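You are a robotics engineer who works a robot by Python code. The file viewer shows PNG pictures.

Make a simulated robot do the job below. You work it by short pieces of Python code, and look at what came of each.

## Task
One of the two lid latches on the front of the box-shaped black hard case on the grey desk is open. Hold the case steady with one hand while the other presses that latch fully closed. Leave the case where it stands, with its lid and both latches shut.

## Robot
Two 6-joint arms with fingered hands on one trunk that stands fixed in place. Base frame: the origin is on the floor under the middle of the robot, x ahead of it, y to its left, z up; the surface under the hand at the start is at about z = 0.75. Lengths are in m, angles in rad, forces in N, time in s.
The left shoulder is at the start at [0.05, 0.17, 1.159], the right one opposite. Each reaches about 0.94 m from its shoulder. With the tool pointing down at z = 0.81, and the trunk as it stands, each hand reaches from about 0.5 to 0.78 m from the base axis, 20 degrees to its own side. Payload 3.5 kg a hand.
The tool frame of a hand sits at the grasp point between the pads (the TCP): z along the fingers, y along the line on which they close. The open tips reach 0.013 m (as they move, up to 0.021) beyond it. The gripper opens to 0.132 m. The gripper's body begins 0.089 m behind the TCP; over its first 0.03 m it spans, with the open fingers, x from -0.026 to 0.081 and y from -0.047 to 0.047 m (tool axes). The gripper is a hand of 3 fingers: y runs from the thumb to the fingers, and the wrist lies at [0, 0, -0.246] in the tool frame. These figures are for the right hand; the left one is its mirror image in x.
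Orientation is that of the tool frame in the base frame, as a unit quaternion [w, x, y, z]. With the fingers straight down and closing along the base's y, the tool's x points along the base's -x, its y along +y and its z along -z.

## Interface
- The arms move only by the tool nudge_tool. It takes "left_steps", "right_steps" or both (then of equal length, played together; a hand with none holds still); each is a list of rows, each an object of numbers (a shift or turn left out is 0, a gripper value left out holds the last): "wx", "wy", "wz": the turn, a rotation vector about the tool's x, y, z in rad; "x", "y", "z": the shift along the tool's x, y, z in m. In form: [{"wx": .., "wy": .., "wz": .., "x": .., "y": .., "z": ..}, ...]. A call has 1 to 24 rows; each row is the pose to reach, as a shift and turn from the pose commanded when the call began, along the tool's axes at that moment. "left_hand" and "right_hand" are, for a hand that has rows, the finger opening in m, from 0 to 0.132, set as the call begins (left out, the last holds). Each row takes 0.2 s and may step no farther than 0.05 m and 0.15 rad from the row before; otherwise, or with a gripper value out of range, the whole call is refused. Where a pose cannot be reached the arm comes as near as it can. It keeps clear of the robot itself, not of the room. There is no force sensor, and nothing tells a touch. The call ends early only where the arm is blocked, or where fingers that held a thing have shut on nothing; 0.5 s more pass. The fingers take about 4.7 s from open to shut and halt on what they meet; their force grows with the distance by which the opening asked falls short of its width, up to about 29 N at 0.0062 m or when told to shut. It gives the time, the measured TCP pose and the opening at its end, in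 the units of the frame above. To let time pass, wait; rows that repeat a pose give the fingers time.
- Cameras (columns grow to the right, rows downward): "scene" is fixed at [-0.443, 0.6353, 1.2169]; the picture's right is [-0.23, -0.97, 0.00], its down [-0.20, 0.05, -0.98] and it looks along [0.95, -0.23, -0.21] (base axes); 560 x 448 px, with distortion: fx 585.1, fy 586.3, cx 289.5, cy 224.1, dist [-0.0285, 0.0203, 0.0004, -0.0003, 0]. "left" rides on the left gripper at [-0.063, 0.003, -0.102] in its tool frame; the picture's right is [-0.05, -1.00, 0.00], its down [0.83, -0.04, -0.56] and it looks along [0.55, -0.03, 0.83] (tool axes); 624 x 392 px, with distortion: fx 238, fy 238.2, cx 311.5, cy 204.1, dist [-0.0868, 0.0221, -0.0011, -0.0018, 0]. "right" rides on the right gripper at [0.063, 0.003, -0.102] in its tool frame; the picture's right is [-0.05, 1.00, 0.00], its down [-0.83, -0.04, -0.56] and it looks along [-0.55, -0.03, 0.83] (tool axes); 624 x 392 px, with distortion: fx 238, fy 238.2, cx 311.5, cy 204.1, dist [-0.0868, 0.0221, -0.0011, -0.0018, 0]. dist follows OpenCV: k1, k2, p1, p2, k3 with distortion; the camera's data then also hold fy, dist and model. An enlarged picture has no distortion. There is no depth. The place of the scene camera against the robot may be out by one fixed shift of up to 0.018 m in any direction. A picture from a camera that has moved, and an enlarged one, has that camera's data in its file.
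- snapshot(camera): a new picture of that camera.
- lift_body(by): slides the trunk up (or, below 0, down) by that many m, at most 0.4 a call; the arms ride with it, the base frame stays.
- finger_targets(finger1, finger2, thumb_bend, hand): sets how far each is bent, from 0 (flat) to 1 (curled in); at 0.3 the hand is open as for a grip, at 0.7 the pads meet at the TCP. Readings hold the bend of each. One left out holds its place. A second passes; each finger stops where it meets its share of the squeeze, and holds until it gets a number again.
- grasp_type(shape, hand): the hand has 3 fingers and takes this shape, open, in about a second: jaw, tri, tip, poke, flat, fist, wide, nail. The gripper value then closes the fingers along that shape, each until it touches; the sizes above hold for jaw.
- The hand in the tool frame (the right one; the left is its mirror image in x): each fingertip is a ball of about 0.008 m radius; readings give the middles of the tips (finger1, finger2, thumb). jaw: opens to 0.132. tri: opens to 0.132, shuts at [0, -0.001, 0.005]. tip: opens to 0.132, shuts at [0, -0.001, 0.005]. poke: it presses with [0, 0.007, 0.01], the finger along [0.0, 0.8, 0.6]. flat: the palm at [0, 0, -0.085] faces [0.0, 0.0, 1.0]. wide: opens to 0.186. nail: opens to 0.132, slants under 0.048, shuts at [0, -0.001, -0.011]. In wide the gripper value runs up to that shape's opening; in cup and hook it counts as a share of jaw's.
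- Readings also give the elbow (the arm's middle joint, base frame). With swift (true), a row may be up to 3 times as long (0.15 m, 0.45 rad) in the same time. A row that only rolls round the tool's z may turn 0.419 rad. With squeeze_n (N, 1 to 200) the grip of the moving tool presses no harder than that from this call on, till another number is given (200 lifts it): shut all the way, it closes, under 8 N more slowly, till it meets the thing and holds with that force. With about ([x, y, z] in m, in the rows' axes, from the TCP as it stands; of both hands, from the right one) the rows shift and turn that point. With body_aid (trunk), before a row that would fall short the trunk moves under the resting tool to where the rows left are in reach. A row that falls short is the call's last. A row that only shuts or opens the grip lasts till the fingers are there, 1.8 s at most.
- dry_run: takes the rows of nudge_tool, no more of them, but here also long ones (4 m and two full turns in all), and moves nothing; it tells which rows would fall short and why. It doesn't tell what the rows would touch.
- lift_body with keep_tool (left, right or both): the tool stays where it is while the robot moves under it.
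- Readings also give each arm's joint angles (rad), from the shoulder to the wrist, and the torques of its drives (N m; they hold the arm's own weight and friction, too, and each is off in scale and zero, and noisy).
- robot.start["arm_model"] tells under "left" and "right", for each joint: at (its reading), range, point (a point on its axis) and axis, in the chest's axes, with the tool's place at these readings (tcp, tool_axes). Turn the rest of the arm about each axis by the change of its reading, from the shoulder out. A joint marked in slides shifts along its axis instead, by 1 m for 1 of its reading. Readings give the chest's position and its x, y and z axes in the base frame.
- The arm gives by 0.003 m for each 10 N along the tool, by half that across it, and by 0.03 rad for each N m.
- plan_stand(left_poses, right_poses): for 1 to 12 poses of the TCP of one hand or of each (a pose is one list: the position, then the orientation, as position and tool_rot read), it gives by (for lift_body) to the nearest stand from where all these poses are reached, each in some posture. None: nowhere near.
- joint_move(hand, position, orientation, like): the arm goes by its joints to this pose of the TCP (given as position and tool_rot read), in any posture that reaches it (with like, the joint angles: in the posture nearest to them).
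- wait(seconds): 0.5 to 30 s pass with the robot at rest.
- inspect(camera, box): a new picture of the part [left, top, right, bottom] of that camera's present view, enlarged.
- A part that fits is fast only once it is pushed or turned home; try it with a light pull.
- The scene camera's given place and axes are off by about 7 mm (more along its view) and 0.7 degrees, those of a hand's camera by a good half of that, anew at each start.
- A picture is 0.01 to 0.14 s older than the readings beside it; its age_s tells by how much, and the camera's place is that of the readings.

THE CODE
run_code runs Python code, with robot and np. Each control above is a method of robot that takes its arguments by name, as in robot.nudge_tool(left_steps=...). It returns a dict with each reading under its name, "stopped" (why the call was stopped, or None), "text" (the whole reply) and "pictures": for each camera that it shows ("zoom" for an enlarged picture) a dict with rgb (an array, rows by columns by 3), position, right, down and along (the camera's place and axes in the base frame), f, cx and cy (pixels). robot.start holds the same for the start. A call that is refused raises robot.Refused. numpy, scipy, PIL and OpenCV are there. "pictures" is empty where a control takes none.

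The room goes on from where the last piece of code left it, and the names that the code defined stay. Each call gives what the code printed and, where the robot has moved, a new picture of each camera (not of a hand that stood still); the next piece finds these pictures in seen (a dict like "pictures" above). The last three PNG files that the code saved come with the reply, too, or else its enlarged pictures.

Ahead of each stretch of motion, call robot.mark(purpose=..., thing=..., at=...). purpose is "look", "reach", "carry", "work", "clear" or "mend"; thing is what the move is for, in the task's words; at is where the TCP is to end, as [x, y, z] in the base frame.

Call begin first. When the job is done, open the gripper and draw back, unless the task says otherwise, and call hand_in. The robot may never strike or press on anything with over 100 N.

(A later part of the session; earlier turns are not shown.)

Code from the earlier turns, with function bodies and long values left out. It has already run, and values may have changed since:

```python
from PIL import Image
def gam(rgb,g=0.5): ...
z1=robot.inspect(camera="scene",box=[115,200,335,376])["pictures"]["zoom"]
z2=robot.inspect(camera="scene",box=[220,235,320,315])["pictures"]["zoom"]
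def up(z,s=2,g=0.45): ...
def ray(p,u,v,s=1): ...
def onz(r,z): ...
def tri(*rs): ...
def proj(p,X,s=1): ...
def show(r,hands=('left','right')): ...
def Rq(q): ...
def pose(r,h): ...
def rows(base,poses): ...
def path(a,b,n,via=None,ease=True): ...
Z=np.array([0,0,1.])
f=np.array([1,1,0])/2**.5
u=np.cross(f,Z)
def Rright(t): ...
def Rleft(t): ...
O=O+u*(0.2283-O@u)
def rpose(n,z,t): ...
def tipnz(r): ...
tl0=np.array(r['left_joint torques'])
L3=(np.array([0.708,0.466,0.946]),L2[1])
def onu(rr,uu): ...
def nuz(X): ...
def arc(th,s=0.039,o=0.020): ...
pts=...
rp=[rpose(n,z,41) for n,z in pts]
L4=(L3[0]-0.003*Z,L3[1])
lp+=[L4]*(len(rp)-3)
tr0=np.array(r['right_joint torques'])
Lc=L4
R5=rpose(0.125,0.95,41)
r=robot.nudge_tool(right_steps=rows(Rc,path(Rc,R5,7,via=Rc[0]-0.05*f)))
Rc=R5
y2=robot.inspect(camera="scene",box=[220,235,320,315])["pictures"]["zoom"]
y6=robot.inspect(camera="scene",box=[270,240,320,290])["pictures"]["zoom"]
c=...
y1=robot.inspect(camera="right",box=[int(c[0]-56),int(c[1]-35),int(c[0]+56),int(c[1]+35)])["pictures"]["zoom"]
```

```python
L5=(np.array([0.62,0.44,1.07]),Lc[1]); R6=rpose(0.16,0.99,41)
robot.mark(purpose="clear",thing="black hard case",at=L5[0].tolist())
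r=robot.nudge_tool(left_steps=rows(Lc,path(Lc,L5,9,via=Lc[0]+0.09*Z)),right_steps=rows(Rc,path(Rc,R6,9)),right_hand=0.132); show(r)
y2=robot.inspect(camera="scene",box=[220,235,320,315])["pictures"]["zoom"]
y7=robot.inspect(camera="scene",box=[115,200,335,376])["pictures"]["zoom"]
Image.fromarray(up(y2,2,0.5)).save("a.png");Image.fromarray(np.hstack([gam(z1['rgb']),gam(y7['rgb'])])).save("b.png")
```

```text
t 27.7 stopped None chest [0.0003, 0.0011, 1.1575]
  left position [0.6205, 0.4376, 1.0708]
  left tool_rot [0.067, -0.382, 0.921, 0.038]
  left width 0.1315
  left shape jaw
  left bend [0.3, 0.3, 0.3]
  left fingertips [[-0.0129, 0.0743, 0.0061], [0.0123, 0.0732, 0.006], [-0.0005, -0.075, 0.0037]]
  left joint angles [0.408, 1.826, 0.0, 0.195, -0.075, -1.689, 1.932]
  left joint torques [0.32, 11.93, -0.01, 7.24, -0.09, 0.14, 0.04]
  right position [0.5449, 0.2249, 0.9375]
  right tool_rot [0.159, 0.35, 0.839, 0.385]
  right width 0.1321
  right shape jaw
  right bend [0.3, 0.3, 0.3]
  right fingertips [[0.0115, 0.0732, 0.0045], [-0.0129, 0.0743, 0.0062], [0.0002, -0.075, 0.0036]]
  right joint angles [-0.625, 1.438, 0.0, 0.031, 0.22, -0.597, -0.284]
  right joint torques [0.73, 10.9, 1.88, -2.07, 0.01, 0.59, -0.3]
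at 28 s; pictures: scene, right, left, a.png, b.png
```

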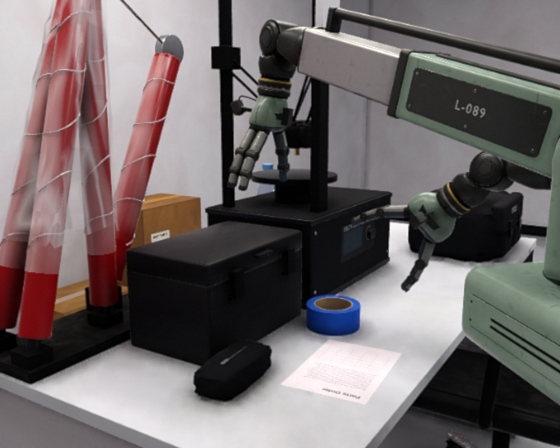

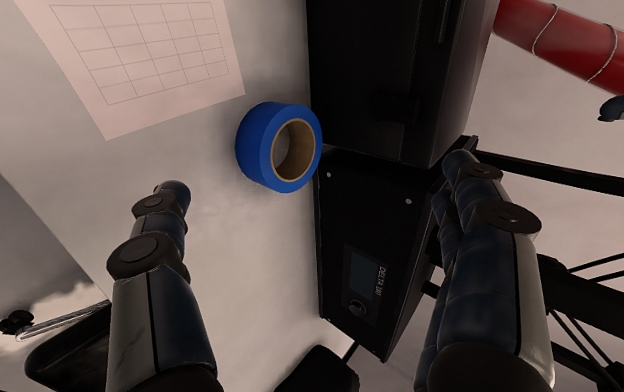

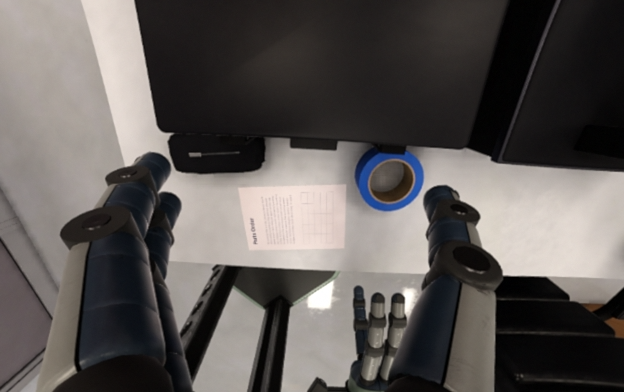

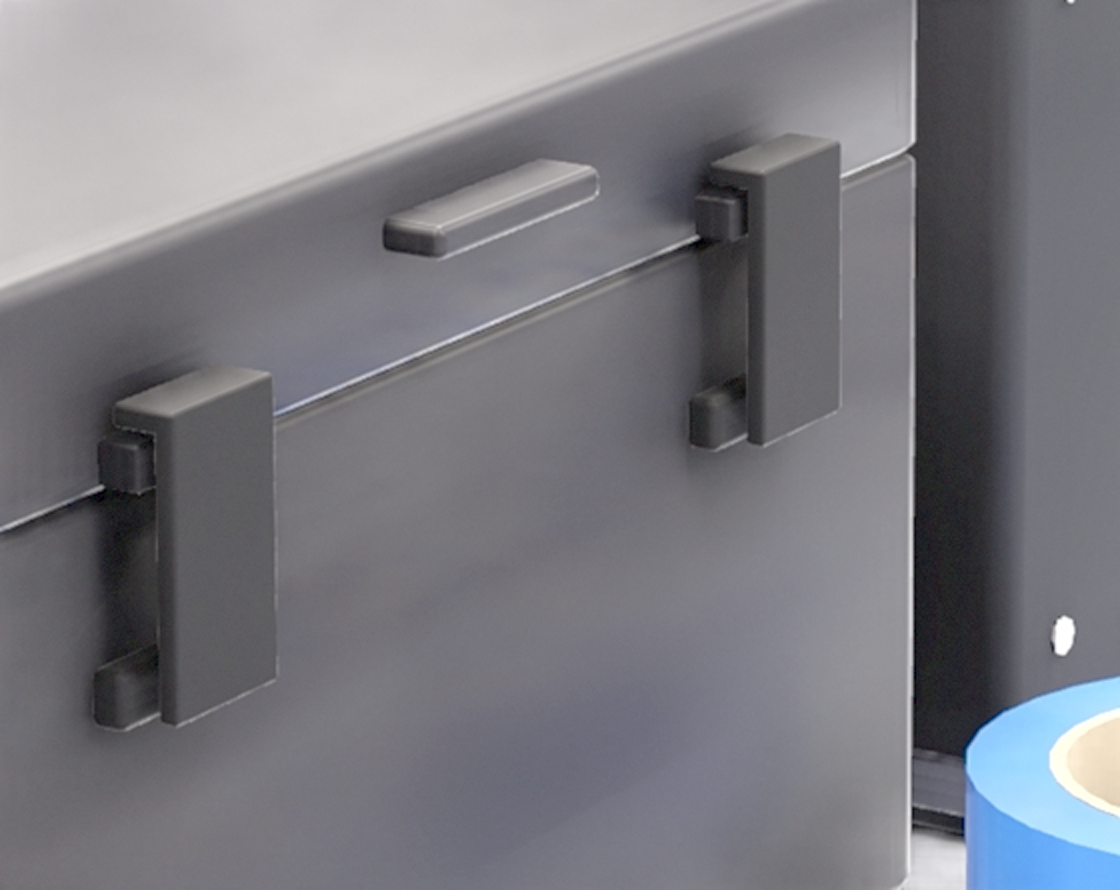

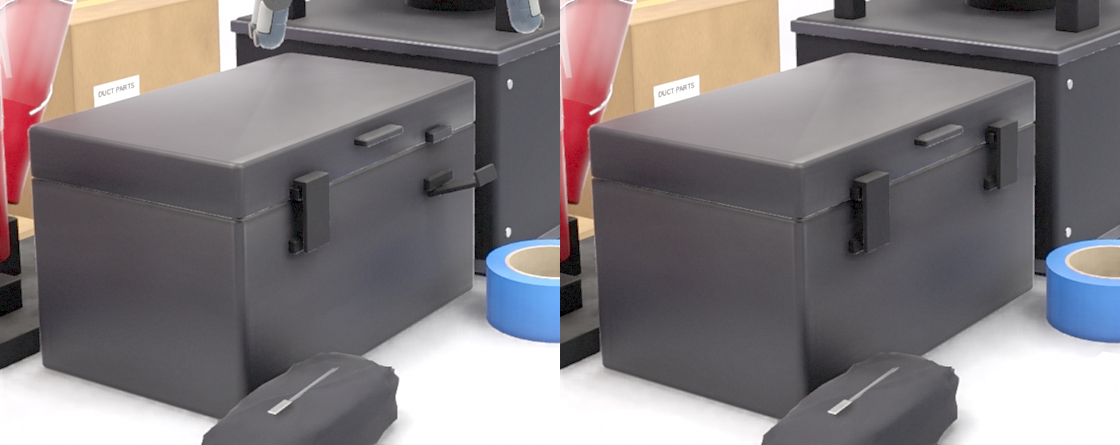

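Request:
hand_in()

```text
Handed in.
```

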